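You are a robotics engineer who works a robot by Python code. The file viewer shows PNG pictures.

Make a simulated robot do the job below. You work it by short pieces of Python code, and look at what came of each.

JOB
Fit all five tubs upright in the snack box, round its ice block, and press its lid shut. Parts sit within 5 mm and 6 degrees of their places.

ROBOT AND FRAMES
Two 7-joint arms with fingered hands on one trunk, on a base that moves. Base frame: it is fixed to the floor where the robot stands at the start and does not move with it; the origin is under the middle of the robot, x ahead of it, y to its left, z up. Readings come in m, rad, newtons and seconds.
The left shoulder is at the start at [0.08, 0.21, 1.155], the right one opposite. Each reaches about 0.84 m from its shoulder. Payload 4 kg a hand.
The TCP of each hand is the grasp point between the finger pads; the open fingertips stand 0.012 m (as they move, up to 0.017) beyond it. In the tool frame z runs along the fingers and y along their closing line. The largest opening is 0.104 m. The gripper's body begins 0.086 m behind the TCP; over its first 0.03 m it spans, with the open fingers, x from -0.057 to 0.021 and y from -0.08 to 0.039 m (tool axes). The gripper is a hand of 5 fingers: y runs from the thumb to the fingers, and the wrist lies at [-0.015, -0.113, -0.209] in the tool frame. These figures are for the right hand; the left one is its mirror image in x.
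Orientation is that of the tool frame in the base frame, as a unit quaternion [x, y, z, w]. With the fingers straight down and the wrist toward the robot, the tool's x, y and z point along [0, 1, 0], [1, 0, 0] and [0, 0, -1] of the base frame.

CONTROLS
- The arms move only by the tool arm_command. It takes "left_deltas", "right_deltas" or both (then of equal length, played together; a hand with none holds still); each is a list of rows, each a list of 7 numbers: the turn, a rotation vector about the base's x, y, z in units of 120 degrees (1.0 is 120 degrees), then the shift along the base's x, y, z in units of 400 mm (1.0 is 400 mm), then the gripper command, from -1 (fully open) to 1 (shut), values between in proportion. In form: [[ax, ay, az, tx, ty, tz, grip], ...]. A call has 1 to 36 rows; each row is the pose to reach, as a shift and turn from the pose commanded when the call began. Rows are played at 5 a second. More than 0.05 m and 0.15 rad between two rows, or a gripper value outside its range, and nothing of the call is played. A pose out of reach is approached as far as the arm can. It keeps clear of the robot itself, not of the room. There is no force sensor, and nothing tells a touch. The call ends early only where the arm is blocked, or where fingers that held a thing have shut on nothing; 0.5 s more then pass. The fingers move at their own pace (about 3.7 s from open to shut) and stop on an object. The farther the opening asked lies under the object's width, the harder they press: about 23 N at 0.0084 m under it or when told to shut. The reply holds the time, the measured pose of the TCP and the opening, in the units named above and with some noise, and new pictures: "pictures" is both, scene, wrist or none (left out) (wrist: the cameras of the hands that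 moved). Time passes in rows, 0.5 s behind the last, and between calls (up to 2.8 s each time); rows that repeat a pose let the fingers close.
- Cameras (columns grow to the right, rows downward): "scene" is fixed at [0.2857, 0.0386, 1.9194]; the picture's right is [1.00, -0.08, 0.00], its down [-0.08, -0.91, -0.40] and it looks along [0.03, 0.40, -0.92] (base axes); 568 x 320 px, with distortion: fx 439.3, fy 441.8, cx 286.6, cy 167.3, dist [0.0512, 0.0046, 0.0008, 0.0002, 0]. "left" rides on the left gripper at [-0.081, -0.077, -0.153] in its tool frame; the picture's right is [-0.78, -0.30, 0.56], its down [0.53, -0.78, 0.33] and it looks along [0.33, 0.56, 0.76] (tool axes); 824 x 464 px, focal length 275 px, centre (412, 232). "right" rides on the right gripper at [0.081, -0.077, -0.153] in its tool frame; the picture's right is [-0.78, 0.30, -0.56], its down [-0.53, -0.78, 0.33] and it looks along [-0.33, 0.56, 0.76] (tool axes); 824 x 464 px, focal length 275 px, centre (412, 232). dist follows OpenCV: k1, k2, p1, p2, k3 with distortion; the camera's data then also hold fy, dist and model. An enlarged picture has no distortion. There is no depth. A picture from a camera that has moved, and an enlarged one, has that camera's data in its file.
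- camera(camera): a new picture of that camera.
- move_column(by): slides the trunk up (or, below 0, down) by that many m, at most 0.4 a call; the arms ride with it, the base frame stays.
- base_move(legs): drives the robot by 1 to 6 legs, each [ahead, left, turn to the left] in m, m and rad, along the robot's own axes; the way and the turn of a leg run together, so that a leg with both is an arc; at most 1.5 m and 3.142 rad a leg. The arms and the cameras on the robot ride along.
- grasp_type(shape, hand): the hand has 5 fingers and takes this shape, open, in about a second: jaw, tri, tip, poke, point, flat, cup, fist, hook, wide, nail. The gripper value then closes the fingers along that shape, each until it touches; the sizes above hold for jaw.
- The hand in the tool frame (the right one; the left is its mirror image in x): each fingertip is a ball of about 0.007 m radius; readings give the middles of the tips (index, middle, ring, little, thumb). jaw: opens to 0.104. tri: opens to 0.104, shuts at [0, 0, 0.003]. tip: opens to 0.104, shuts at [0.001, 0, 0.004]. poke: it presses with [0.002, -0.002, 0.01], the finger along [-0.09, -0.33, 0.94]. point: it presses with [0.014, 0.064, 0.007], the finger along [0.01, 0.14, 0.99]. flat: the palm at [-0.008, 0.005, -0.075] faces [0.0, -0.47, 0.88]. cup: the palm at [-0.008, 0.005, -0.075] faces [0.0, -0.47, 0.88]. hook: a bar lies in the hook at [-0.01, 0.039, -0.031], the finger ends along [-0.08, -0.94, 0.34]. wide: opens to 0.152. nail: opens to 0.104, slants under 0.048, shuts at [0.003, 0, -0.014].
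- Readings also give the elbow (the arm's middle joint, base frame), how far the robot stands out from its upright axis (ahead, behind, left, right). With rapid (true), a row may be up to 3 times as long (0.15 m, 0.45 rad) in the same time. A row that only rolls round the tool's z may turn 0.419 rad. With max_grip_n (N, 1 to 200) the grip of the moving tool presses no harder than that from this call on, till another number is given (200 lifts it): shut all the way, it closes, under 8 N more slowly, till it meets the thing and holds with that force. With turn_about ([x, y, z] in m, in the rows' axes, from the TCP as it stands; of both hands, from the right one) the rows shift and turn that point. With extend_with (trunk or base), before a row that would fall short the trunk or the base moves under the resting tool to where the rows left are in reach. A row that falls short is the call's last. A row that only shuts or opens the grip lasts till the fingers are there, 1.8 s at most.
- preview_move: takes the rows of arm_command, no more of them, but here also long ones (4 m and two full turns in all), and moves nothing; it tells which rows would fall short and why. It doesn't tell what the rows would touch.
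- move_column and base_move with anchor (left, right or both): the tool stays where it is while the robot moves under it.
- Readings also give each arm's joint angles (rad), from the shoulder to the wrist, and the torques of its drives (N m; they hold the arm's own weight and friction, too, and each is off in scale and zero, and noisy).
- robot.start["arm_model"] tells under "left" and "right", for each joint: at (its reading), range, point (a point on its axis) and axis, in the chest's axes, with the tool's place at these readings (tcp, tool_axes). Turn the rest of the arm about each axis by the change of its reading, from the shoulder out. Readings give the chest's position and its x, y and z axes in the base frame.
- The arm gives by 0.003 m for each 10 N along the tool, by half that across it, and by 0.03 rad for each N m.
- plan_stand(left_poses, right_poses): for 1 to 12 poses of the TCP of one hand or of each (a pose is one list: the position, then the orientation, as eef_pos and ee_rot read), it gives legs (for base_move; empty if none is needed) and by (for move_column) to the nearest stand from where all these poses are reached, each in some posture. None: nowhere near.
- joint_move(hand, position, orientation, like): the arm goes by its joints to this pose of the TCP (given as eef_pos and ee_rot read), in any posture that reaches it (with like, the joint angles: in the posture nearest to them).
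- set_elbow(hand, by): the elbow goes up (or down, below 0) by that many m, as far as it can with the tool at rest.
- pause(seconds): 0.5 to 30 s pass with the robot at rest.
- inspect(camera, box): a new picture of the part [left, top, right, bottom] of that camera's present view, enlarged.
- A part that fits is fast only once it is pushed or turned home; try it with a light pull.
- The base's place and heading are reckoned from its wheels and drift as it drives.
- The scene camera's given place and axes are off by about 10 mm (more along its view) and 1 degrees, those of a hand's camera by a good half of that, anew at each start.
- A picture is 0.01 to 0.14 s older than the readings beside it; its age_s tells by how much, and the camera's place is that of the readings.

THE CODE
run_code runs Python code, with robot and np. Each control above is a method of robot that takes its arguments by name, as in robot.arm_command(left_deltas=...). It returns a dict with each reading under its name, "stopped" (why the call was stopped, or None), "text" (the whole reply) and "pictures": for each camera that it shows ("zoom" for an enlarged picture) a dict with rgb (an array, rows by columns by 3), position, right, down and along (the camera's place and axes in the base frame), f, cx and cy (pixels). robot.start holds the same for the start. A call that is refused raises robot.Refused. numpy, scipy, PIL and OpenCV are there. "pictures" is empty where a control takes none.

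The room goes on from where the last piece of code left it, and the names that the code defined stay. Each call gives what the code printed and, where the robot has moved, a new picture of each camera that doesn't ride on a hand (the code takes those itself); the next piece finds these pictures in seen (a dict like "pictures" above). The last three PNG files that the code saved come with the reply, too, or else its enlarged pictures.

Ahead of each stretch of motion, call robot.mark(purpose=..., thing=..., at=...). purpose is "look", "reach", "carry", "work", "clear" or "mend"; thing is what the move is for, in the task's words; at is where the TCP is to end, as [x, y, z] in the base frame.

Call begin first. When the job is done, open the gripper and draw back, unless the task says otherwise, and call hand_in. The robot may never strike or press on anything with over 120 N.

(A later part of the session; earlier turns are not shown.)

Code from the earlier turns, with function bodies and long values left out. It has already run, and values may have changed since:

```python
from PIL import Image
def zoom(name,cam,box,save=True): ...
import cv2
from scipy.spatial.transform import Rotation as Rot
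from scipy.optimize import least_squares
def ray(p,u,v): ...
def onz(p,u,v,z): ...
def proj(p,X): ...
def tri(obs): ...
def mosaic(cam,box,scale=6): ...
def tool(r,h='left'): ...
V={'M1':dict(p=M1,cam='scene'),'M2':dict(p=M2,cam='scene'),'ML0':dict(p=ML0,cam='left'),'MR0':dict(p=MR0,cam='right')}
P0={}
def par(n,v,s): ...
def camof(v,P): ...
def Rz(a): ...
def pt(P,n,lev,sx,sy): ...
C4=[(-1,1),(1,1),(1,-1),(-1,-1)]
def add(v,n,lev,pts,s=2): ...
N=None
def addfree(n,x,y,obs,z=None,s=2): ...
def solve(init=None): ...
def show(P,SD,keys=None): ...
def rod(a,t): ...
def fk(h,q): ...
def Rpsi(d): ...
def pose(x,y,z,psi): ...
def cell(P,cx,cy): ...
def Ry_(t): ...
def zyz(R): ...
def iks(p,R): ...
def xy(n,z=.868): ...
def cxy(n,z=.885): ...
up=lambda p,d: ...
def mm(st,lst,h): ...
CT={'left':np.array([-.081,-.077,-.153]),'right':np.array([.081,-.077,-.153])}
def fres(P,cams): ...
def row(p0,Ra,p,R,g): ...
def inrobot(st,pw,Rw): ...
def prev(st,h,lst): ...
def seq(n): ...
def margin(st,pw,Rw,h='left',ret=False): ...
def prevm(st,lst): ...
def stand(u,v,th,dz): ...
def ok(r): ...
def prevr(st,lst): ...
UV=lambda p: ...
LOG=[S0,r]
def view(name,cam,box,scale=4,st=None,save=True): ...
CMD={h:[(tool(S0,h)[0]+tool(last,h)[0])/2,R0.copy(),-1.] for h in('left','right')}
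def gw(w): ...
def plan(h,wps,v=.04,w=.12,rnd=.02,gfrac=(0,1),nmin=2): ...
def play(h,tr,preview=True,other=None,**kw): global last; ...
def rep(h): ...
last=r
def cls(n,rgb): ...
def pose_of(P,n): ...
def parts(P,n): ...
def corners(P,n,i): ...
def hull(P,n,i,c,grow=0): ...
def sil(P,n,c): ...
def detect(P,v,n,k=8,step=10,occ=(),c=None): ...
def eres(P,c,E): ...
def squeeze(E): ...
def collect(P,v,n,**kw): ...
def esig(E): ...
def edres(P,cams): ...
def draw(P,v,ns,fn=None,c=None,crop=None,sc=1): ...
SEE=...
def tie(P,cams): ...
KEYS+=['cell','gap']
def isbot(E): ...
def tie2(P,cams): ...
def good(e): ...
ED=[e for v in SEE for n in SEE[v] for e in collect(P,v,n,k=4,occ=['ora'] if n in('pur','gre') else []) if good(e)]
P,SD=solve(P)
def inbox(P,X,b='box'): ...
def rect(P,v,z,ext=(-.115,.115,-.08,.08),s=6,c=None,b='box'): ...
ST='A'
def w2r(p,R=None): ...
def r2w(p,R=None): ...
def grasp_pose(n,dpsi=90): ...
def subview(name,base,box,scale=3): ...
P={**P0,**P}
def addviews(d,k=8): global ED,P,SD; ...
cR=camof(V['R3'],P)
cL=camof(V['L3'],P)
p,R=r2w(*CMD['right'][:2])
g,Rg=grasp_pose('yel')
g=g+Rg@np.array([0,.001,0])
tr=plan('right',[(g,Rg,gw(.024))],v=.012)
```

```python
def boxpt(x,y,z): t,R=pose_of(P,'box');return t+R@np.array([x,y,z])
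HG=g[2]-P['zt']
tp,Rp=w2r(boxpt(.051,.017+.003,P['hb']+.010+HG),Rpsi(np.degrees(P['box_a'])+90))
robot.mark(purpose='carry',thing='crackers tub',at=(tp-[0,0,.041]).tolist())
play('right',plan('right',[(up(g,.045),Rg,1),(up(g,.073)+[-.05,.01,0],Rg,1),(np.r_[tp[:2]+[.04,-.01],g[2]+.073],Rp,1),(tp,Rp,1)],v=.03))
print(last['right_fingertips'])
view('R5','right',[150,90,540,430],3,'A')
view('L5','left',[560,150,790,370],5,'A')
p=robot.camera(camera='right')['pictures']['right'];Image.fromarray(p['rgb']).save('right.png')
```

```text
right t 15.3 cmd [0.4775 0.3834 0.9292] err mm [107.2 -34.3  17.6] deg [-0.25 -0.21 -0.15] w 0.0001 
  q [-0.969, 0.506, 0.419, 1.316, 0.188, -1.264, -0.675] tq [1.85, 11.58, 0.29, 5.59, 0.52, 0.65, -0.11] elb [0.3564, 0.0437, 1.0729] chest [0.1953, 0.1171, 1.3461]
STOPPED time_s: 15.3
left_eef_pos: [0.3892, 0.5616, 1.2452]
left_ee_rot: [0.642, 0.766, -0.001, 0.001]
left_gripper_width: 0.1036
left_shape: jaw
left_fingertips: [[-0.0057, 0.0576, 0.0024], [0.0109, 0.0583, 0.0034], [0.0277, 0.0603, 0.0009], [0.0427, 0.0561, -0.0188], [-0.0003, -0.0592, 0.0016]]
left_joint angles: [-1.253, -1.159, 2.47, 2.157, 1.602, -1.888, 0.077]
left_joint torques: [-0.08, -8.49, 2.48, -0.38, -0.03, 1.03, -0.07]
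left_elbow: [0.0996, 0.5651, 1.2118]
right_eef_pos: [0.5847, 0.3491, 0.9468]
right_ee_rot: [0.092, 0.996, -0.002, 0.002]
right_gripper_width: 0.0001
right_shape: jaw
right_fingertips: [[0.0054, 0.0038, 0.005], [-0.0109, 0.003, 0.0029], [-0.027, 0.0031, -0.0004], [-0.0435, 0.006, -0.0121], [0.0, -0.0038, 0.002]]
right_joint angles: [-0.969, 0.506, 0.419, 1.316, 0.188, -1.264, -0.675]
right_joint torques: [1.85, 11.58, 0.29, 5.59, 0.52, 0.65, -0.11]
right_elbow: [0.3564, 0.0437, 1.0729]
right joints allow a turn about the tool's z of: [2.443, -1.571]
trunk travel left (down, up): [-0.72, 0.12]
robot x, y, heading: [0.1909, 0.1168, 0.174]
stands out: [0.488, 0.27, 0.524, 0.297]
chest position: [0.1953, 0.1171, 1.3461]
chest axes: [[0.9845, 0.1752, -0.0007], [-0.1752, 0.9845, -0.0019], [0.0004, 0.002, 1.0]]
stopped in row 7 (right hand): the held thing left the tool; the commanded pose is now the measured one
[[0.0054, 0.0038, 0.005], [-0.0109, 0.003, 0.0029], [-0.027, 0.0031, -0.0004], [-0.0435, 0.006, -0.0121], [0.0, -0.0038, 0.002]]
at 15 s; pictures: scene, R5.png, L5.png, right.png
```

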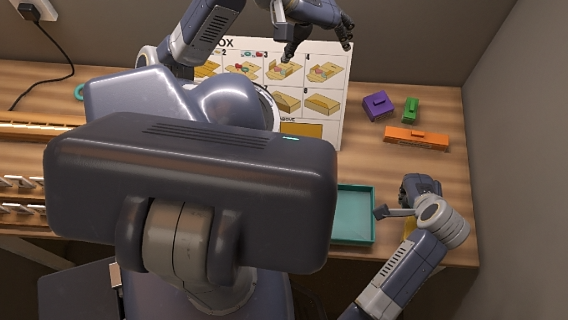

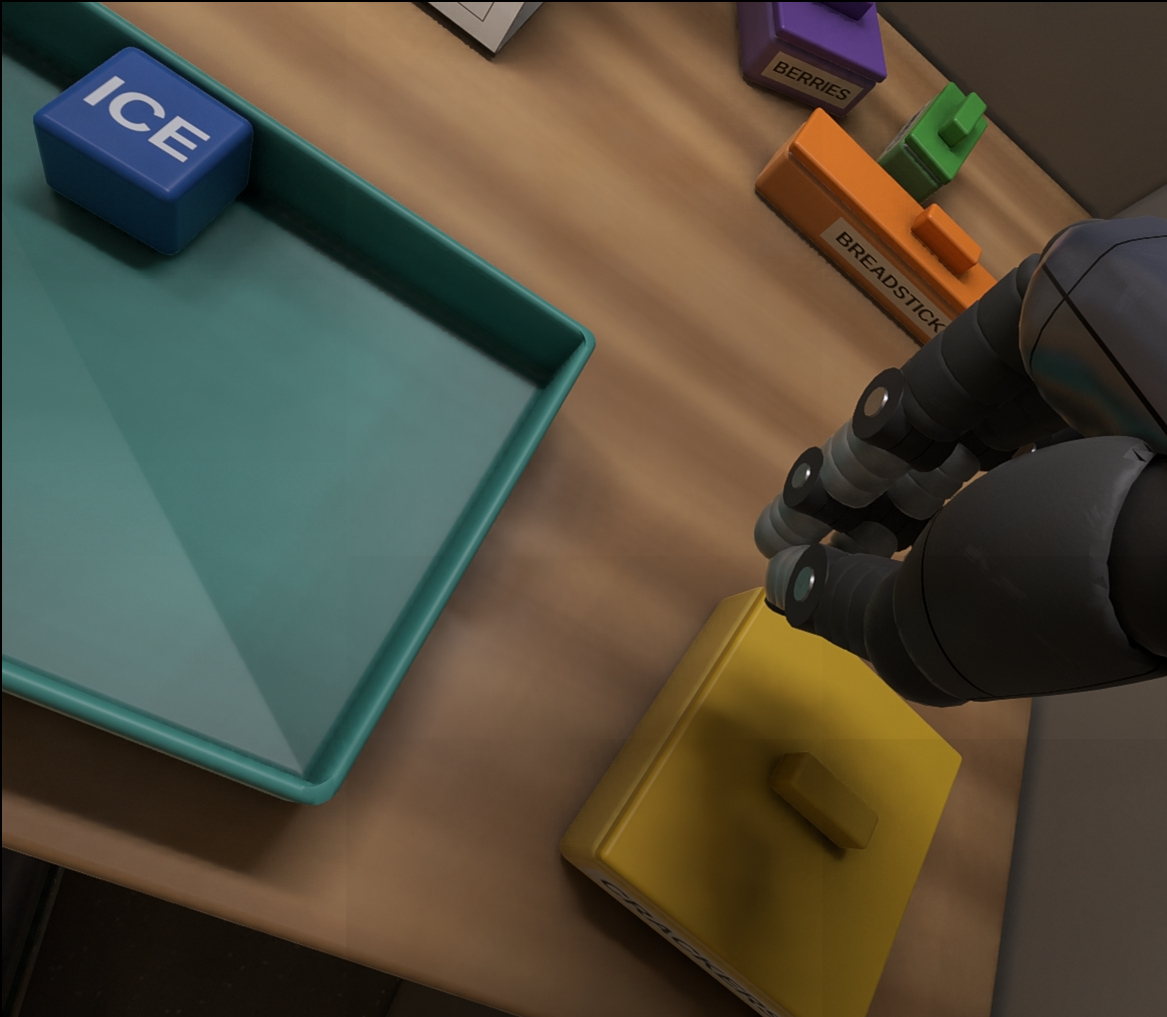

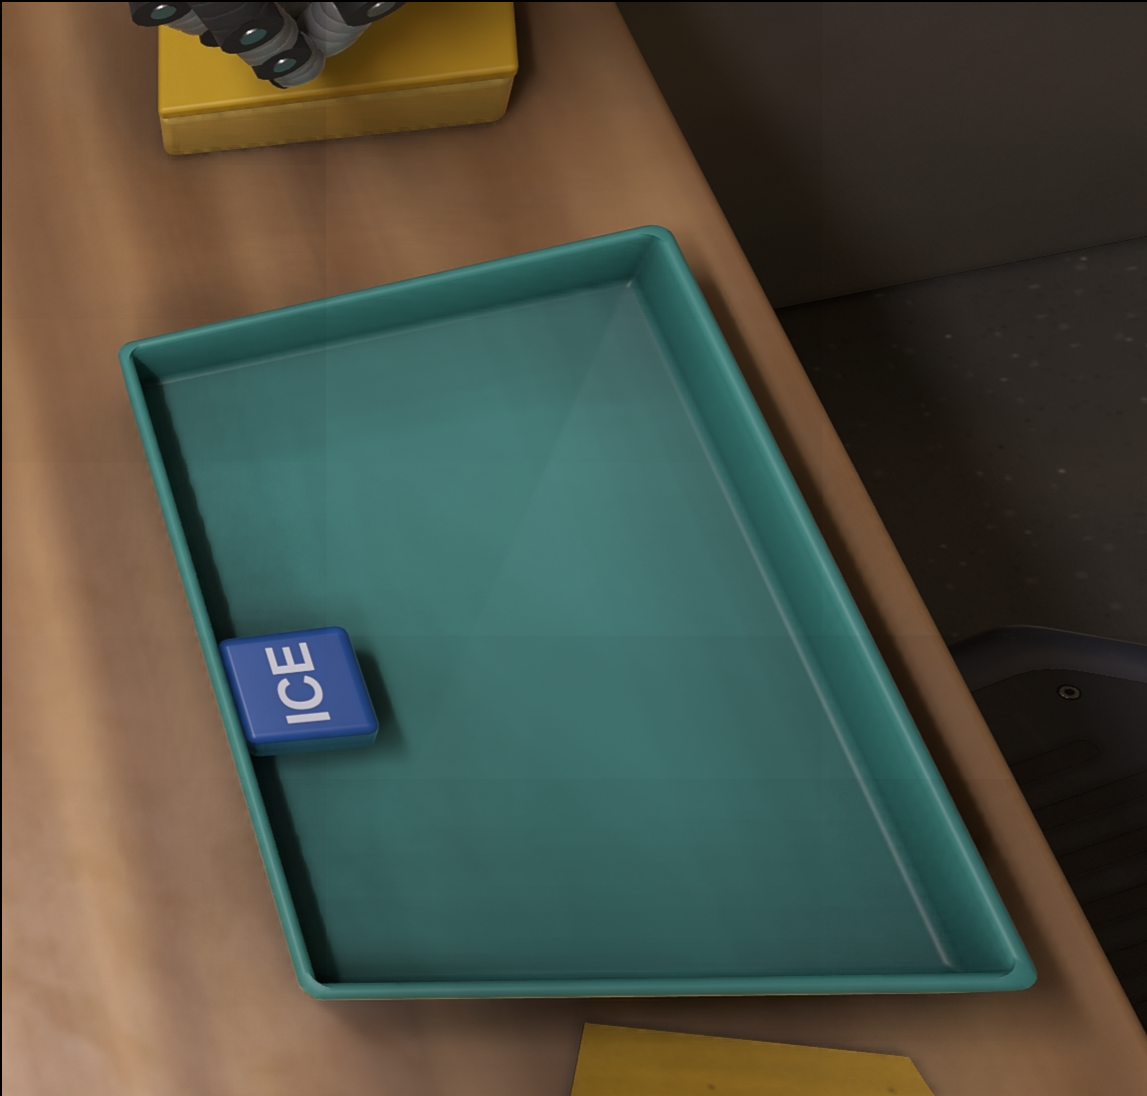

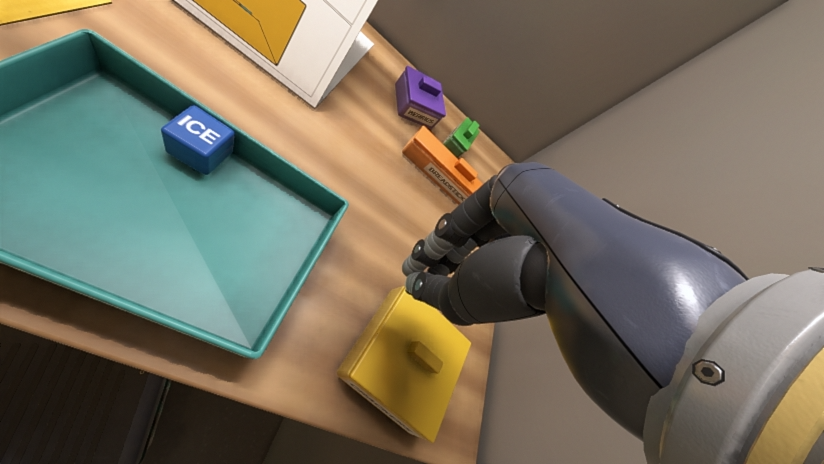

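```python
def newobj(n,t,R=None,a=None,flat=True,dz=0.,sp=.01,sz=None):
    if R is not None:
        a=np.arctan2(R[1,0],R[0,0]);rv=Rot.from_matrix(Rz(-a)@R).as_rotvec()
    else: rv=[0,0]
    vals=dict(x=t[0],y=t[1],a=a,dz=dz if flat else t[2]-P['zt'],rx=0 if flat else rv[0],ry=0 if flat else rv[1])
    sg=dict(x=sp,y=sp,a=.1,dz=sz or(1e-5 if flat else .003),rx=1e-5 if flat else .06,ry=1e-5 if flat else .06)
    for k in vals: P[f'{n}_{k}']=vals[k];LP[f'{n}_{k}']=(vals[k],sg[k])
LP={}
def lfit(see,free,pts=(),ks=(12,6,4),occ={},allow=(),verbose=True):
    global P
    P={**P0,**P};names=[f'{n}_{k}' for n in free for k in('x','y','a','dz','rx','ry')]
    pri={k:LP[k] for k in names}
    for v in see:
        o=V[v].get('own')
        if o:
            for i in range(3): pri[f'{o}_t{i}']=(0,.0009);pri[f'{o}_r{i}']=(0,.002)
    names=list(pri);x0,sg=np.array([pri[k] for k in names]).T
    for k in ([0] if pts else [])+list(ks):
        E=[e for v in see for n in see[v] for e in collect(P,v,n,k=k,occ=[m for m in occ.get(n,[]) if m!=n]) if good(e) and not(n[:3]=='ora' and e[2]==1) or n in allow] if k else []
        def res(x):
            Q={**P,**dict(zip(names,x))};cams={v:camof(V[v],Q) for v in see}
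            return np.concatenate([(x-x0)/sg]+[eres(Q,cams[e[0]],e)/(1.2 if isbot(e) else .7) for e in E]+[(proj(cams[v],pt6(Q,n,lev,*c))[0]-q)/s for v,n,lev,c,q,s in pts])
        so=least_squares(res,[P[k] for k in names],x_scale=np.minimum(sg,.01),loss='soft_l1',f_scale=1.5);P.update(zip(names,so.x))
    sd=dict(zip(names,np.sqrt(np.diag(np.linalg.inv(so.jac.T@so.jac)))))
    if verbose:
        print('edges',{(v,n):sum(e[0]==v and e[1]==n for e in E) for v in see for n in see[v]},'rms',np.sqrt(np.mean(so.fun[len(names):]**2)).round(2))
        for n in free:
            print(n,'xy',round(P[n+'_x'],4),round(P[n+'_y'],4),'in box mm',(inbox(P,pose_of(P,n)[0])*1000).round(2),'±',np.round([sd[f'{n}_{k}']*1000 for k in('x','y','dz')],2),'yaw rel, rx, ry',np.degrees([P[n+'_a']-P['box_a'],P[n+'_rx'],P[n+'_ry']]).round(2),'±',np.degrees([sd[f'{n}_{k}'] for k in('a','rx','ry')]).round(2))
        for o in {V[v].get('own') for v in see}-{None}: print(' cam',o,np.round([P[f'{o}_t{i}']*1000 for i in range(3)],1),np.degrees([P[f'{o}_r{i}'] for i in range(3)]).round(2))
def pt6(P,n,lev,sx,sy):
    k=n[:3];Q={**P,k+'_x':0,k+'_y':0,k+'_a':0,'zt':0};t,R=pose_of(P,n);return t+R@pt(Q,k,lev,sx,sy)
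def mp(v,n,lev,pts,s=5): return [(v,n,lev,c,q,s) for c,q in zip(C4,pts) if q is not None]
def toolw(v):
    h=V[v]['cam'];Q={**P,**{f'{h}_{a}{i}':0 for a in'tr' for i in range(3)}};c=camof(V[v],Q)
    Rc=np.stack([c['right'],c['down'],c['along']],1);R=Rc@CR[h].T;return c['position']-R@CTm[h],R
CR={};CTm={}
def calmount():
    for h in('left','right'):
        vs=[v for k,v in V.items() if v['cam']==h and 'rd' in v and v.get('own')==k];Rs=[];ts=[]
        for v in vs:
            p,R=tool(v['rd'],h);m=v['p'];Rs.append(R.T@np.stack([m['right'],m['down'],m['along']],1));ts.append(R.T@(m['position']-p))
        CR[h]=Rot.from_matrix(Rs).mean().as_matrix();CTm[h]=(np.sum(ts,0)+4*CT[h])/(len(ts)+4);print(h,len(ts),np.mean(ts,0),np.std(ts,0))
calmount()
newobj('yel4',[P['yel_x'],P['yel_y']-.002,P['zt']],a=P['yel_a'],flat=False)
lfit({'R4':['yel4'],'L4':['yel4']},['yel4'],mp('L4','yel4','top',[(219,650),(147,411),N,(624,530)],3)+mp('R4','yel4','top',[(477,121),N,(748,897),(203,628)],4))
def tips(v,n):
    p,R=toolw(v);h=V[v]['cam'];print('TCP in',n,(inbox(P,p,n)*1000).round(1),'tips',[(inbox(P,p+R@t,n)*1000).round(1).tolist() for t in V[v]['rd'][h+'_fingertips']])
tips('R4','yel4')
subview('L5b','L5',[550,60,700,200],5)
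newobj('yel5',[.66,.32,P['zt']],a=np.radians(-19),sp=.05)
lfit({'R5':['yel5','box','ice','ora','gre'],'L5':['yel5','box','ice'],'L5b':['yel5']},['yel5'],mp('R5','yel5','top',[N,(964,757),N,(592,856)])+mp('R5','yel5','htop',[(808,752),(880,817),(862,850),(786,787)])+mp('L5','yel5','top',[(159,112),N,N,(518,68)]))
draw(P,'R5',['yel5','box','ice']);draw(P,'R4',['yel4'],crop=(480,350,800,650),sc=3)
```

```text
left 5 [-0.0811 -0.0753 -0.1537] [0.001  0.0006 0.0007]
right 5 [ 0.0827 -0.0776 -0.1514] [0.0007 0.0008 0.001 ]
edges {('R4', 'yel4'): 3, ('L4', 'yel4'): 4} rms 1.42
yel4 xy 0.6808 0.321 in box mm [259.15  -6.89   0.45] ± [0.9  0.98 0.9 ] yaw rel, rx, ry [-0.78 -0.26  0.1 ] ± [0.14 0.26 0.25]
 cam L4 [-0.1  0.5 -0.6] [0.13 0.09 0.02]
 cam R4 [ 0.1 -0.5  0.5] [-0.02 -0.03  0.01]
TCP in yel4 [ 0.2  1.9 47.5] tips [[-5.7, 12.2, 43.8], [11.1, 11.6, 43.2], [26.9, 7.2, 47.7], [43.6, 8.3, 59.7], [0.7, -8.8, 45.6]]
edges {('R5', 'yel5'): 3, ('R5', 'box'): 2, ('R5', 'ice'): 4, ('R5', 'ora'): 2, ('R5', 'gre'): 4, ('L5', 'yel5'): 2, ('L5', 'box'): 2, ('L5', 'ice'): 4, ('L5b', 'yel5'): 2} rms 1.14
yel5 xy 0.654 0.3106 in box mm [234.61 -22.     0.  ] ± [0.32 0.19 0.01] yaw rel, rx, ry [-13.28   0.     0.  ] ± [0.18 0.   0.  ]
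 cam L5 [ 1.1 -0.3 -2. ] [-0.03 -0.06  0.08]
 cam R5 [ 0.2 -1.6 -0.3] [ 0.04  0.17 -0.01]
at 15 s; pictures: R5_o.png, R4_o.png
```

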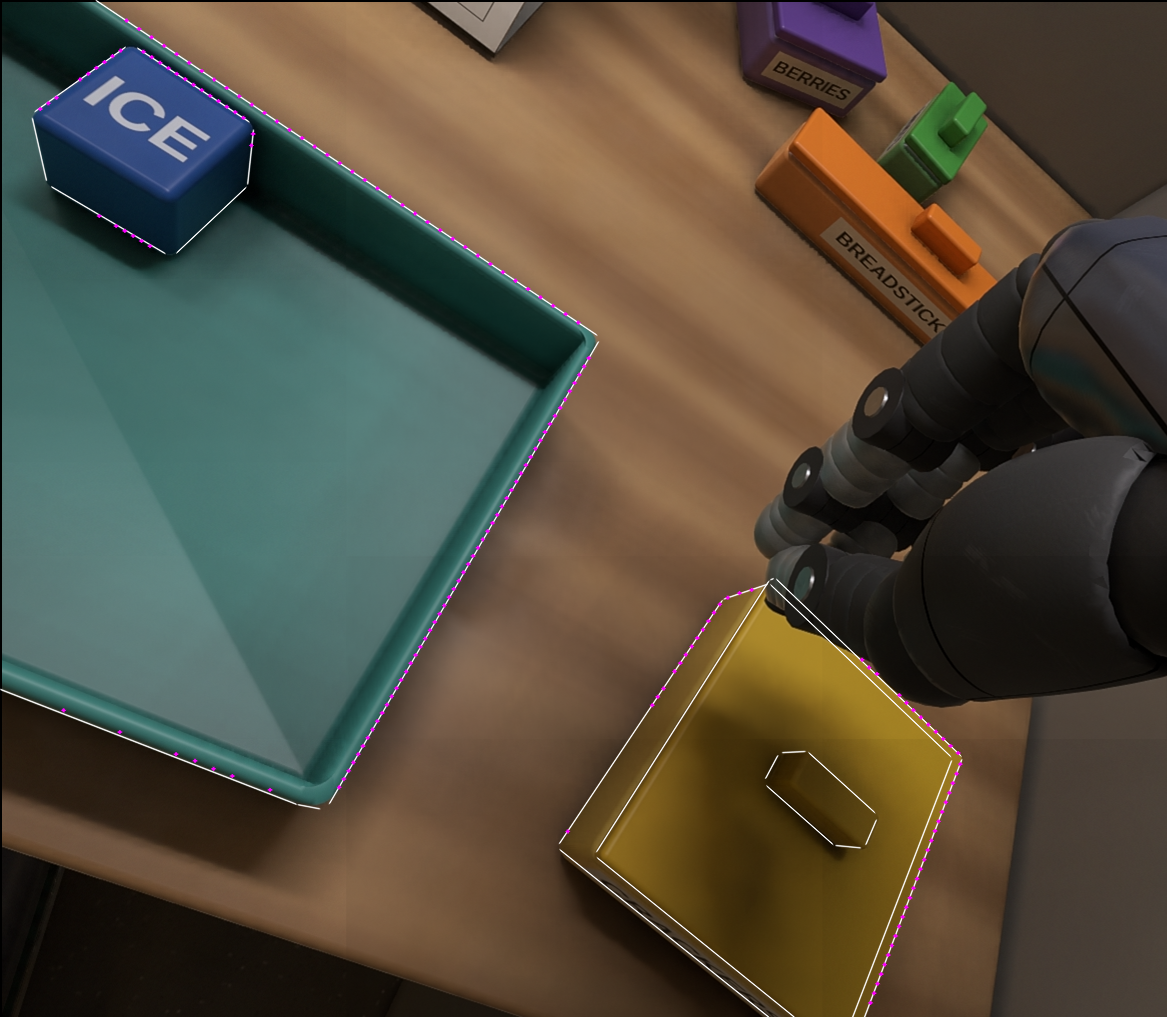

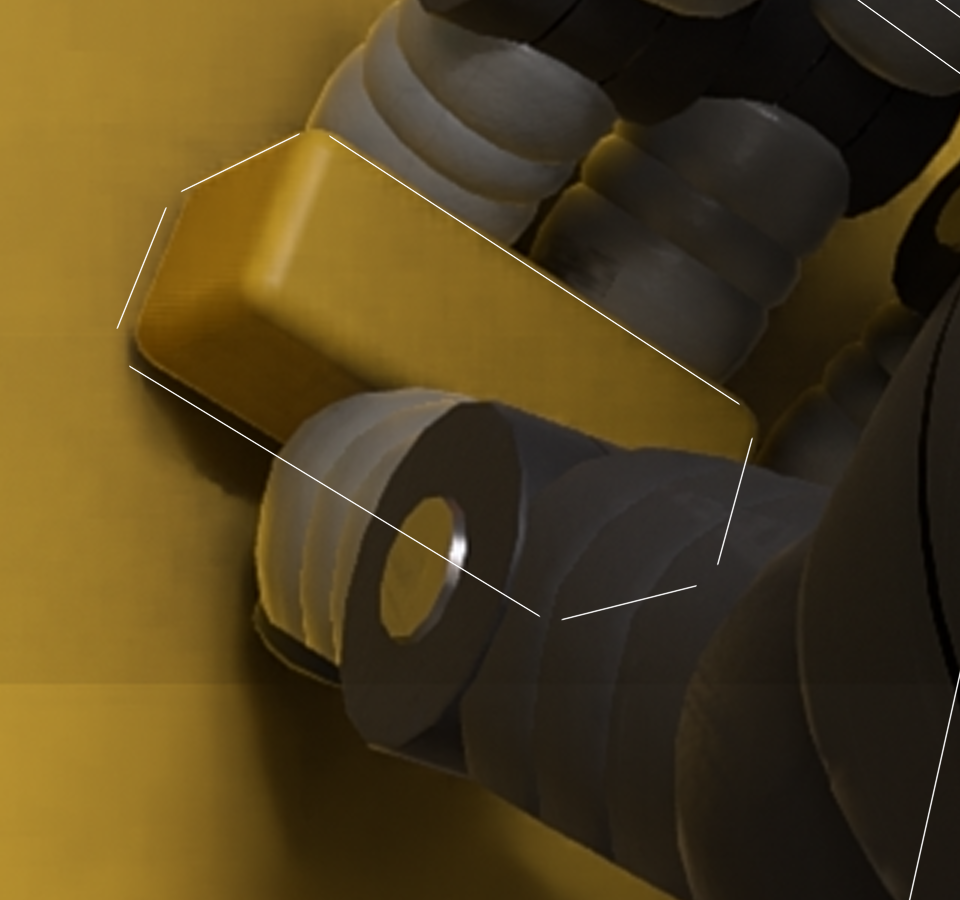

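```python
p,R=tool(last,'right');p2,R2=w2r(*toolw('R5'));print(p,p2)
CMD['right']=[(p+p2)/2,Rot.from_matrix([R,R2]).mean().as_matrix(),-1.]
cR=camof(V['R4'],P);cL=camof(V['L4'],P)
for nm,a,b in[('idx pin',(641,314),(303,485)),('idx pin2',(738,213),(268,455)),('th pin',(620,539),(459,402))]:
    X,e=tri([(cR,*a),(cL,*b)]);print(nm,(inbox(P,X,'yel4')*1000).round(1),round(e[0]*1000,1))
g,Rg=grasp_pose('yel5')
robot.mark(purpose='mend',thing='crackers tub',at=g.tolist())
r=robot.grasp_type(shape='tri',hand='right');last=r;LOG.append(r);rep('right');print(r['right_fingertips'])
p=robot.camera(camera='right')['pictures']['right'];Image.fromarray(p['rgb']).save('right.png')
```

```text
[0.5847 0.3491 0.9468] [0.5827 0.3482 0.9453]
idx pin [-15.2  18.7  57.6] 0.0
idx pin2 [-17.4  27.   81.5] 0.1
th pin [-10.1 -20.9  65.2] 0.1
right t 16.2 cmd [0.5837 0.3487 0.9461] err mm [-0.2 -1.5 -1.5] deg [ 0.17  0.05 -0.12] w 0.0965 
  q [-0.967, 0.508, 0.421, 1.312, 0.192, -1.264, -0.677] tq [1.11, 11.15, -0.08, 5.59, 0.47, 0.72, -0.08] elb [0.3579, 0.0435, 1.0753] chest [0.1965, 0.1172, 1.3444]
[[0.0089, 0.0548, 0.0043], [-0.0086, 0.0537, 0.0055], [-0.025, -0.0079, -0.0543], [-0.0363, -0.0089, -0.0589], [-0.0001, -0.0549, 0.0028]]
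at 17 s; pictures: scene, right.png
```

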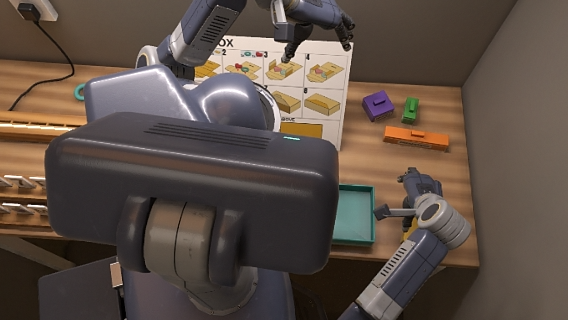

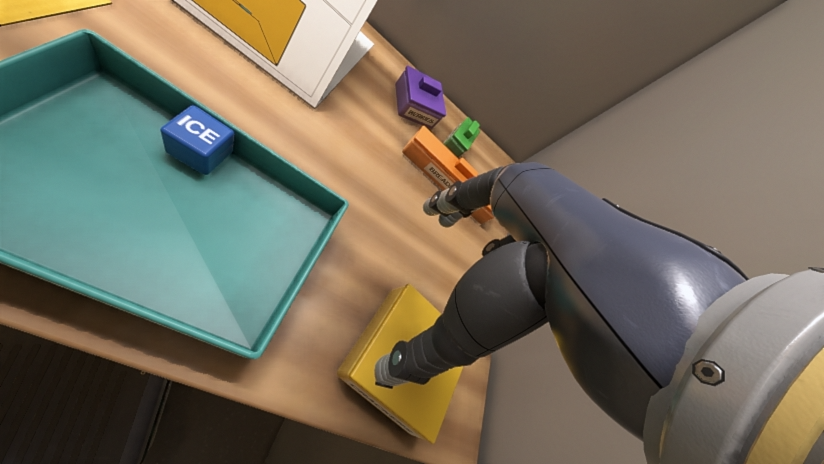

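```python
Rx=lambda d:Rot.from_rotvec([np.radians(d),0,0]).as_matrix()
Ry=lambda d:Rot.from_rotvec([0,np.radians(d),0]).as_matrix()
g,Rg=grasp_pose('yel5');Rg=Rg@Rx(-4);g=g+[0,.001,0]
robot.mark(purpose='mend',thing='crackers tub',at=g.tolist())
tr=plan('right',[(up(g,.045),Rg,gw(.028)),(up(g,.018),Rg,gw(.028))],v=.012)
tr=[(p,R,gw(.028)) for p,R,_ in tr]
play('right',tr);print(last['right_fingertips'])
view('R6','right',[270,170,520,400],4,'A');subview('R6b','R6',[0,0,500,280],3)
view('L6','left',[550,60,710,200],6,'A');subview('L6b','L6',[560,150,790,370],4)
lfit({'R6':['yel5'],'R6b':['box','ora'],'L6':['yel5'],'L6b':['box','ice']},['yel5'])
tips('R6','yel5')
```

```text
right t 20.5 cmd [0.6506 0.3099 0.8888] err mm [-1.   0.1 -0.6] deg [-0.06 -0.2  -0.11] w 0.0266 
  q [-0.864, 0.436, 0.489, 1.194, 0.232, -0.993, -0.695] tq [1.52, 9.73, -0.22, 6.2, 0.5, 0.8, -0.11] elb [0.358, 0.0235, 1.0661] chest [0.1965, 0.1171, 1.3444]
[[0.0075, 0.0212, 0.0038], [-0.0088, 0.0214, 0.0038], [-0.0248, -0.0076, -0.0546], [-0.0366, -0.0089, -0.0614], [0.0, -0.0217, 0.0027]]
edges {('R6', 'yel5'): 3, ('R6b', 'box'): 0, ('R6b', 'ora'): 4, ('L6', 'yel5'): 4, ('L6b', 'box'): 2, ('L6b', 'ice'): 3} rms 1.3
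yel5 xy 0.6541 0.3105 in box mm [234.81 -22.03   0.  ] ± [0.31 0.28 0.01] yaw rel, rx, ry [-13.29  -0.     0.  ] ± [0.12 0.   0.  ]
 cam L6 [ 1.2 -0.  -1.3] [ 0.03 -0.06 -0.04]
 cam R6 [-0.3 -1.1 -0.5] [ 0.05 -0.04 -0.02]
TCP in yel5 [-1.1  0.1 65.9] tips [[-8.5, 21.6, 63.6], [7.8, 21.8, 63.7], [23.5, -11.3, 119.9], [35.3, -13.1, 126.6], [-1.1, -21.3, 61.7]]
at 21 s; pictures: scene, R6.png, L6.png
```

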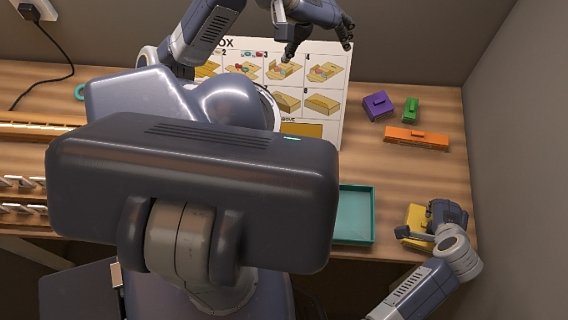

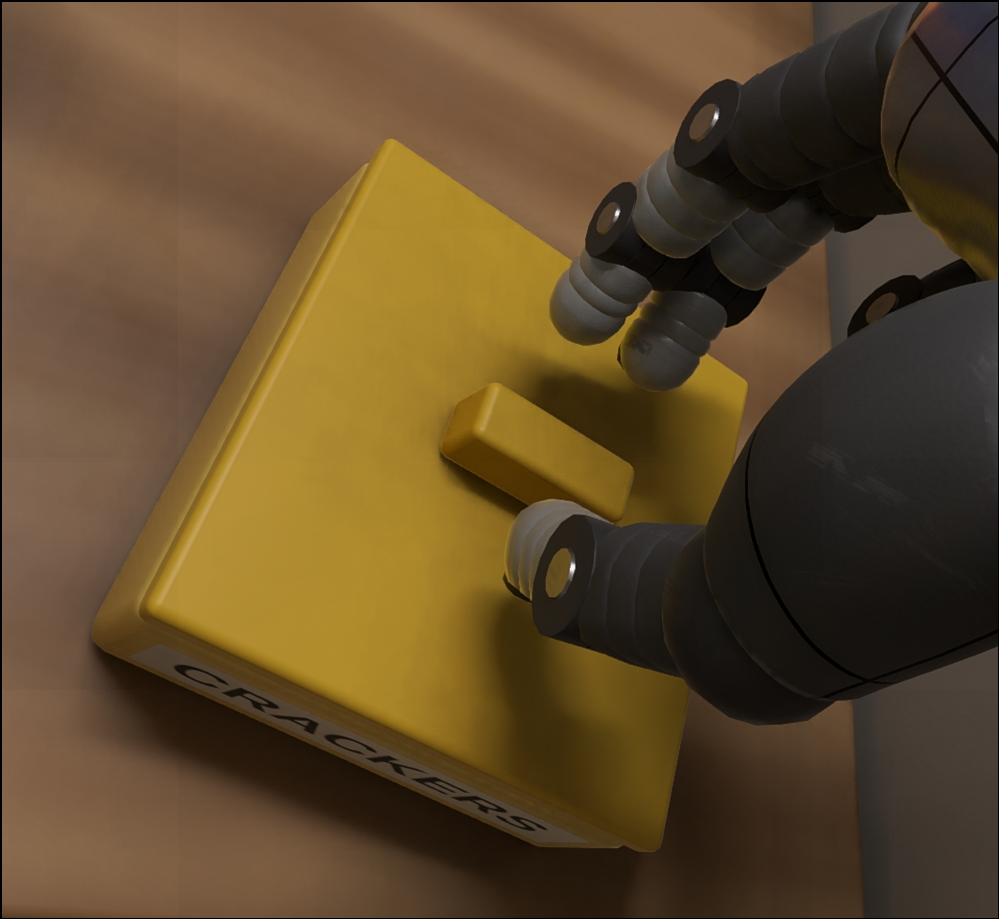

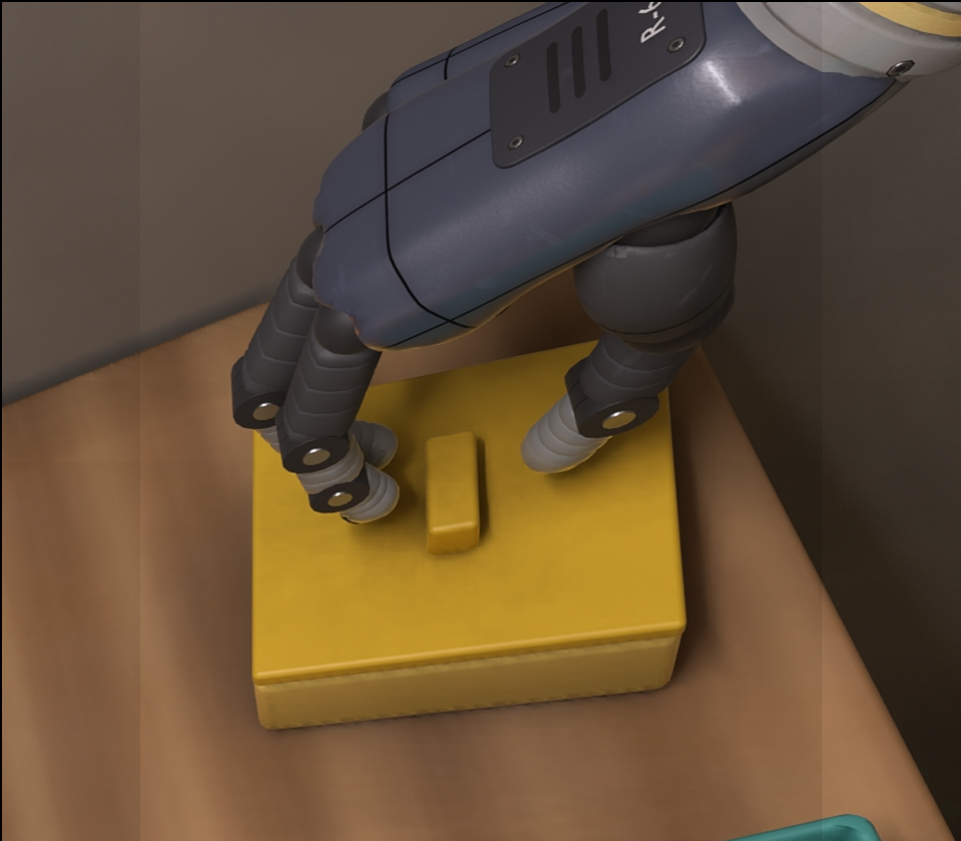

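```python
def to_grasp(v,n,target):
    h=V[v]['cam'];p,R=toolw(v);t,Rn=pose_of(P,n);return CMD[h][0]+Rz(-P[ST+'_a'])@(t+Rn@np.array(target)-p)
g=to_grasp('R6','yel5',[-.0003,.0012,.0464]);print(g)
robot.mark(purpose='mend',thing='crackers tub',at=g.tolist())
play('right',plan('right',[(g,Rg,gw(.02))],v=.012)+[(g,Rg,1.)],max_grip_n=10);print(last['right_fingertips'])
view('R7','right',[260,160,520,420],4,'A',save=False);view('L7','left',[550,60,710,200],6,'A')
robot.mark(purpose='carry',thing='crackers tub',at=(tp-[0,0,.041]).tolist())
play('right',[(up(g,d),Rg,1.) for d in(.002,.006,.012,.017,.02)]);print(last['right_fingertips'])
view('R8','right',[260,160,520,420],4,'A');view('L8','left',[550,50,720,200],6,'A')
```

```text
[0.6517 0.3105 0.8693]
right t 23.1 cmd [0.6517 0.3105 0.8693] err mm [ 1.1 -0.2  0.8] deg [ 0.05 -0.23  0.  ] w 0.009 
  q [-0.852, 0.436, 0.485, 1.131, 0.251, -0.934, -0.726] tq [1.62, 7.52, 0.29, 4.15, 0.03, 0.27, -0.12] elb [0.3587, 0.021, 1.064] chest [0.1962, 0.117, 1.3444]
[[0.0089, 0.0105, 0.0037], [-0.0084, 0.0109, 0.0034], [-0.0246, -0.0069, -0.0607], [-0.036, -0.0078, -0.0672], [-0.0004, -0.0114, 0.0022]]
right t 24.6 cmd [0.6517 0.3105 0.8893] err mm [ 1.6 -1.5 -1.2] deg [-0.06 -0.2  -0.11] w 0.0086 
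  q [-0.853, 0.438, 0.478, 1.19, 0.237, -0.993, -0.698] tq [0.91, 11.4, -0.14, 6.12, 0.41, 0.97, 0.02] elb [0.3601, 0.0209, 1.0659] chest [0.1967, 0.117, 1.3444]
[[0.0089, 0.0105, 0.0037], [-0.0084, 0.0109, 0.0034], [-0.0252, -0.0049, -0.0645], [-0.0374, -0.0046, -0.0695], [-0.0004, -0.0114, 0.0022]]
at 25 s; pictures: scene, L7.png, R8.png, L8.png
```

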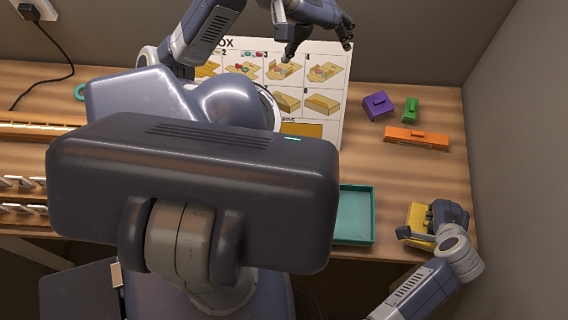

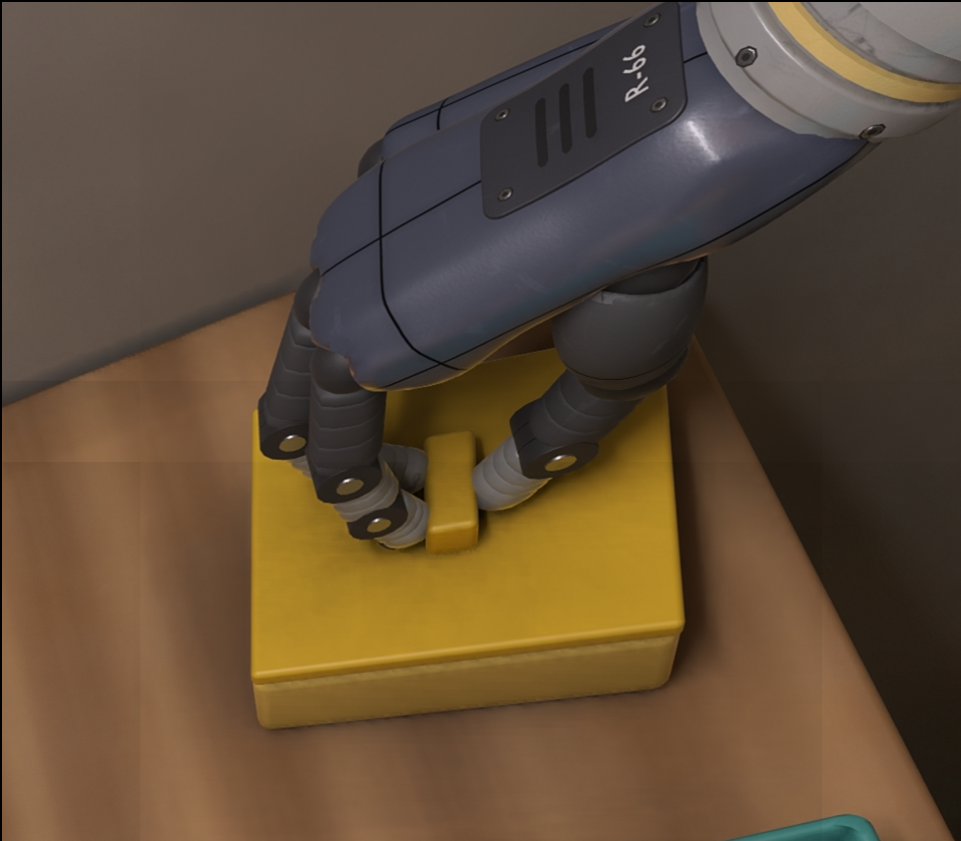

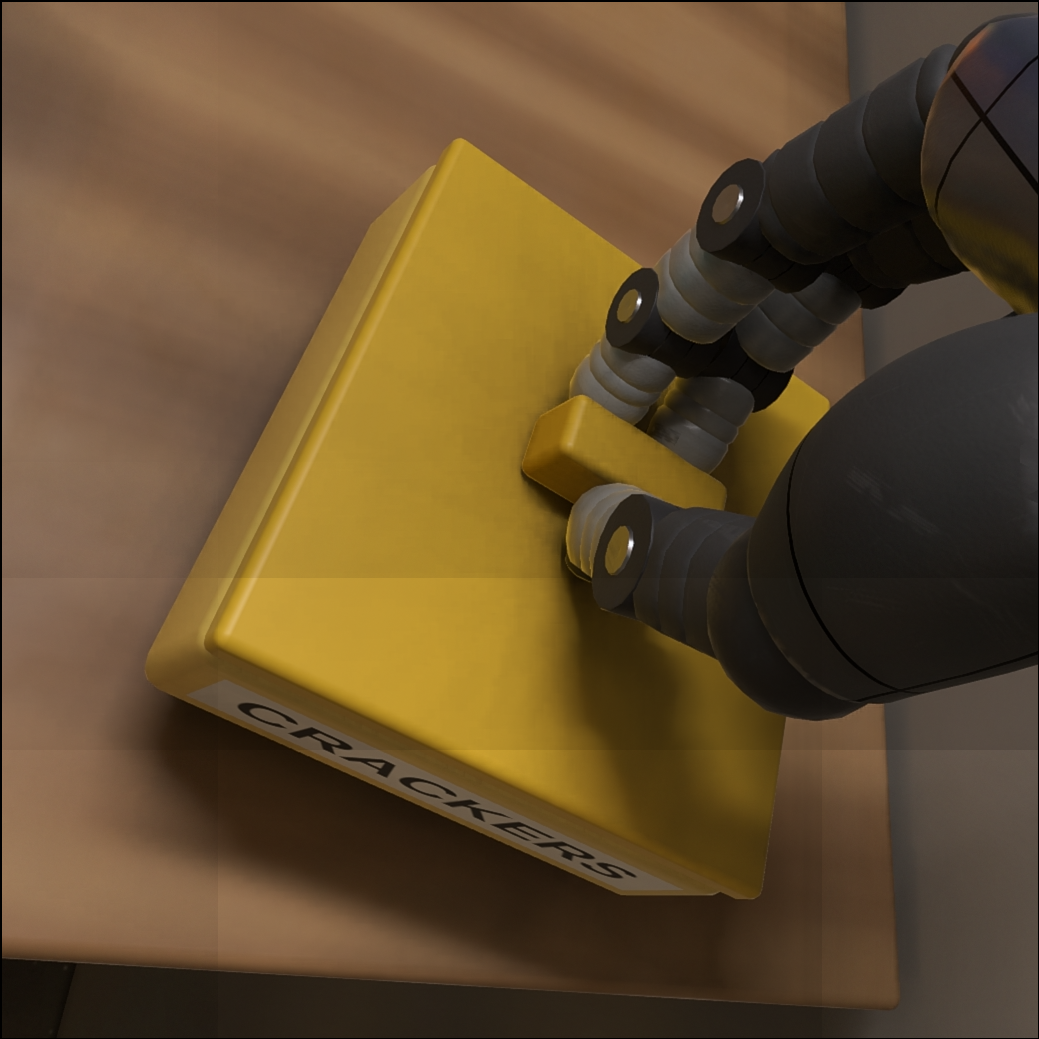

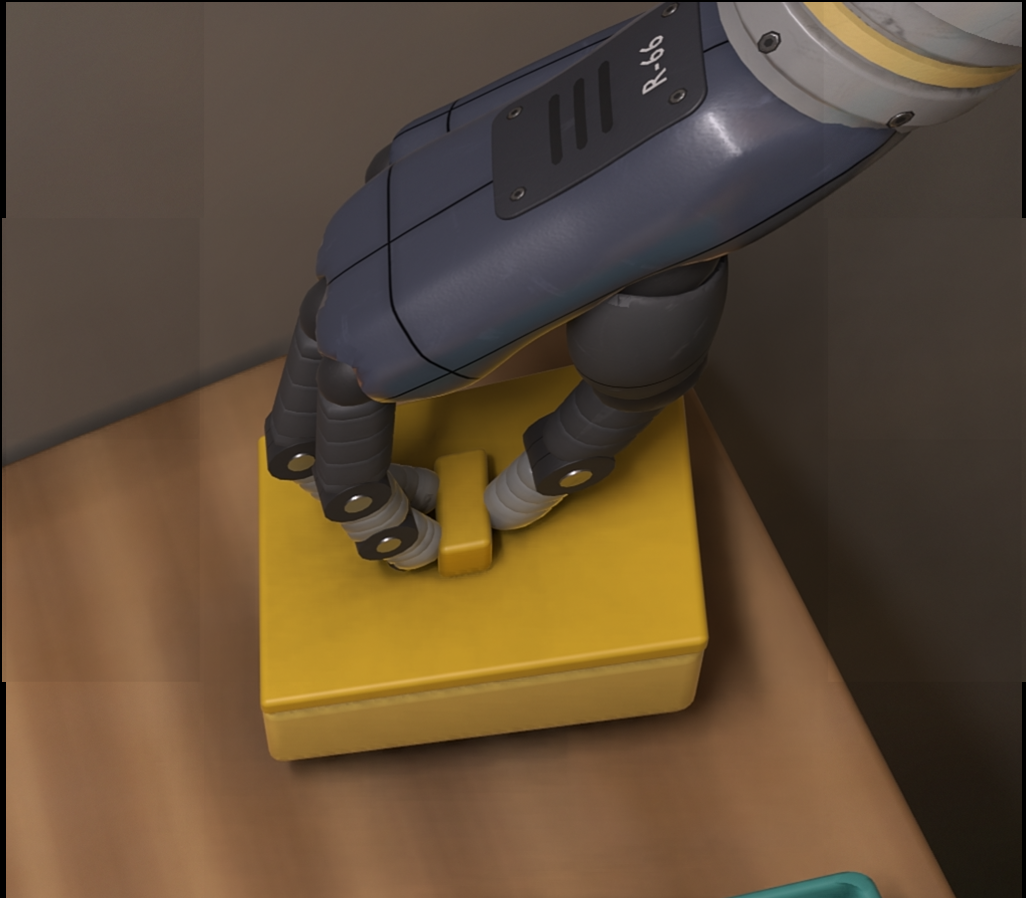

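```python
a=V['R7']['p']['rgb'];b=V['R8']['p']['rgb']
ga=cv2.cvtColor(a,cv2.COLOR_RGB2GRAY);gb=cv2.cvtColor(b,cv2.COLOR_RGB2GRAY)
Image.fromarray(np.clip(np.stack([ga,gb,gb],-1)*1.4,0,255).astype(np.uint8)).save('d.png')
subview('L8b','L8',[560,150,790,370],4);subview('R8b','R8',[0,0,500,280],3)
newobj('yel8',pose_of(P,'yel5')[0]+[0,0,.017],a=P['yel5_a'],flat=False)
lfit({'R8':['yel8'],'R8b':['box','ora'],'L8':['yel8'],'L8b':['box','ice']},['yel8'],ks=(16,8,4));tips('R8','yel8');draw(P,'R8',['yel8'])
```

```text
edges {('R8', 'yel8'): 3, ('R8b', 'box'): 0, ('R8b', 'ora'): 4, ('L8', 'yel8'): 5, ('L8b', 'box'): 2, ('L8b', 'ice'): 3} rms 1.15
yel8 xy 0.6524 0.3086 in box mm [233.42 -24.25  18.47] ± [0.34 0.3  0.45] yaw rel, rx, ry [-13.09  -0.93   0.73] ± [0.16 0.4  0.27]
 cam R8 [-0.1 -0.7  0.7] [-0.08 -0.09 -0.08]
 cam L8 [ 1.4  0.1 -1.6] [ 0.01 -0.06 -0.09]
TCP in yel8 [ 0.9  2.4 48. ] tips [[-7.8, 13.3, 45.1], [9.5, 13.5, 45.7], [24.9, -8.2, 112.3], [37.1, -8.4, 117.5], [1.3, -8.7, 44.9]]
at 25 s; pictures: d.png, R8_o.png
```

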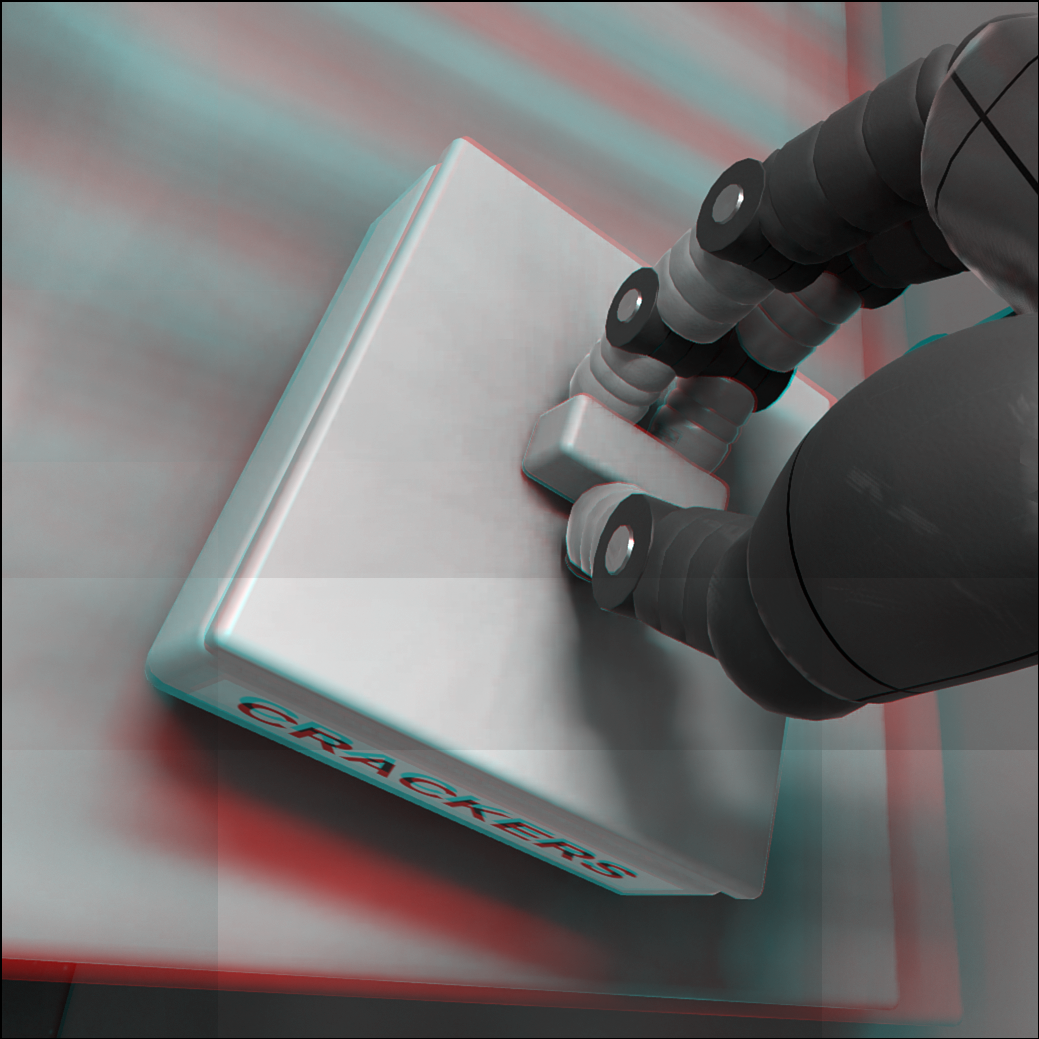

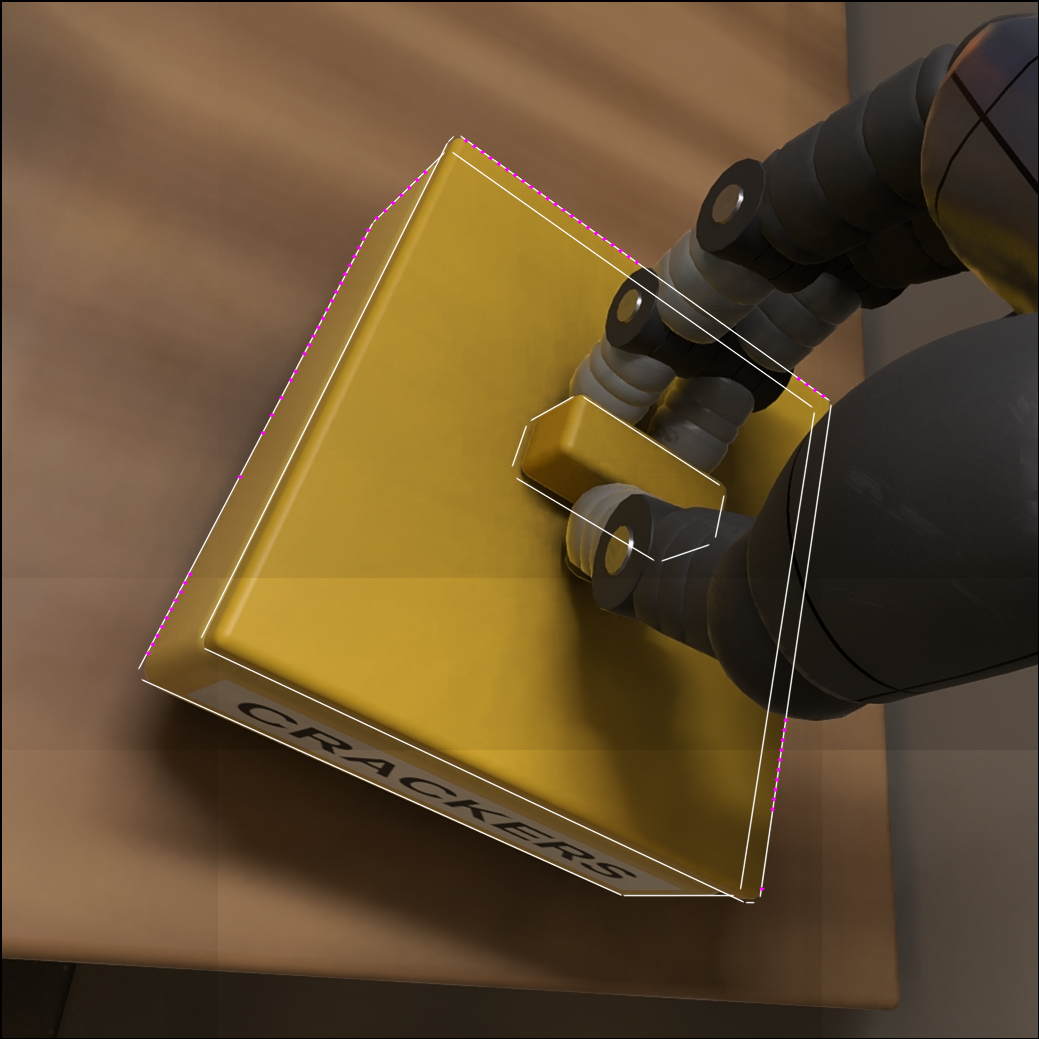

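```python
def hand_for(v,n,xyz,yaw=0,level=1.):
    h=V[v]['cam'];t,R=pose_of(P,n);t,R=w2r(t,R)
    tt,Rt=w2r(boxpt(*xyz),Rz(P['box_a']+np.radians(yaw))@Rot.from_rotvec([(1-level)*P[n+'_rx'],(1-level)*P[n+'_ry'],0]).as_matrix())
    D=Rt@R.T;return tt+D@(CMD[h][0]-t),D@CMD[h][1]
tp,Rp=hand_for('R8','yel8',(.051,.014,P['hb']+.009),level=.7)
c0=CMD['right'][0];zc=tp[2]+.012
robot.mark(purpose='carry',thing='crackers tub',at=(tp-[0,0,.04]).tolist())
play('right',plan('right',[(np.r_[c0[:2]+[-.008,.002],zc-.015],Rg,1),(np.r_[c0[:2]+[-.035,.012],zc],Rg,1),(np.r_[tp[:2]+[.03,-.012],zc],Rp,1),(tp,Rp,1)],v=.02))
print(last['right_fingertips'])
view('R9','right',[130,60,540,440],3,'A')
view('L9','left',[560,150,790,370],5,'A')
newobj('yel9',boxpt(.051,.014,P['hb']+.009),a=P['box_a'],flat=False)
lfit({'R9':['yel9','box','ice'],'L9':['yel9','box','ice']},['yel9'],ks=(14,7,4),occ={'box':['yel9'],'ice':['yel9']});tips('R9','yel9');draw(P,'R9',['yel9','box','ice']);draw(P,'L9',['yel9','box','ice'])
```

```text
right t 27.7 cmd [0.4778 0.3812 0.9282] err mm [-0.2 -0.4 -1.2] deg [-0.1   0.16 -0.32] w 0.0086 
  q [-1.203, 0.318, 0.323, 1.449, 0.14, -1.061, -0.372] tq [1.05, 9.36, 0.31, 6.72, 0.26, 1.02, -0.02] elb [0.3203, -0.0031, 1.0553] chest [0.1961, 0.1173, 1.3448]
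[[0.0089, 0.0105, 0.0037], [-0.0084, 0.0109, 0.0034], [-0.0252, -0.0049, -0.0645], [-0.0374, -0.0046, -0.0695], [-0.0004, -0.0114, 0.0022]]
edges {('R9', 'yel9'): 4, ('R9', 'box'): 3, ('R9', 'ice'): 4, ('L9', 'yel9'): 2, ('L9', 'box'): 1, ('L9', 'ice'): 4} rms 1.69
yel9 xy 0.48 0.381 in box mm [50.81 15.88 56.61] ± [0.21 0.19 0.26] yaw rel, rx, ry [ 0.12 -1.12  0.97] ± [0.21 0.33 0.3 ]
 cam L9 [ 0.9  0.2 -2. ] [-0.   -0.09 -0.03]
 cam R9 [ 0.3 -1.  -0. ] [-0.   -0.02 -0.17]
TCP in yel9 [-0.   0.5 49.4] tips [[-8.7, 11.4, 46.5], [8.6, 11.5, 47.3], [23.4, -11.0, 113.7], [35.5, -11.4, 119.0], [0.3, -10.7, 46.1]]
at 28 s; pictures: scene, L9.png, R9_o.png, L9_o.png
```

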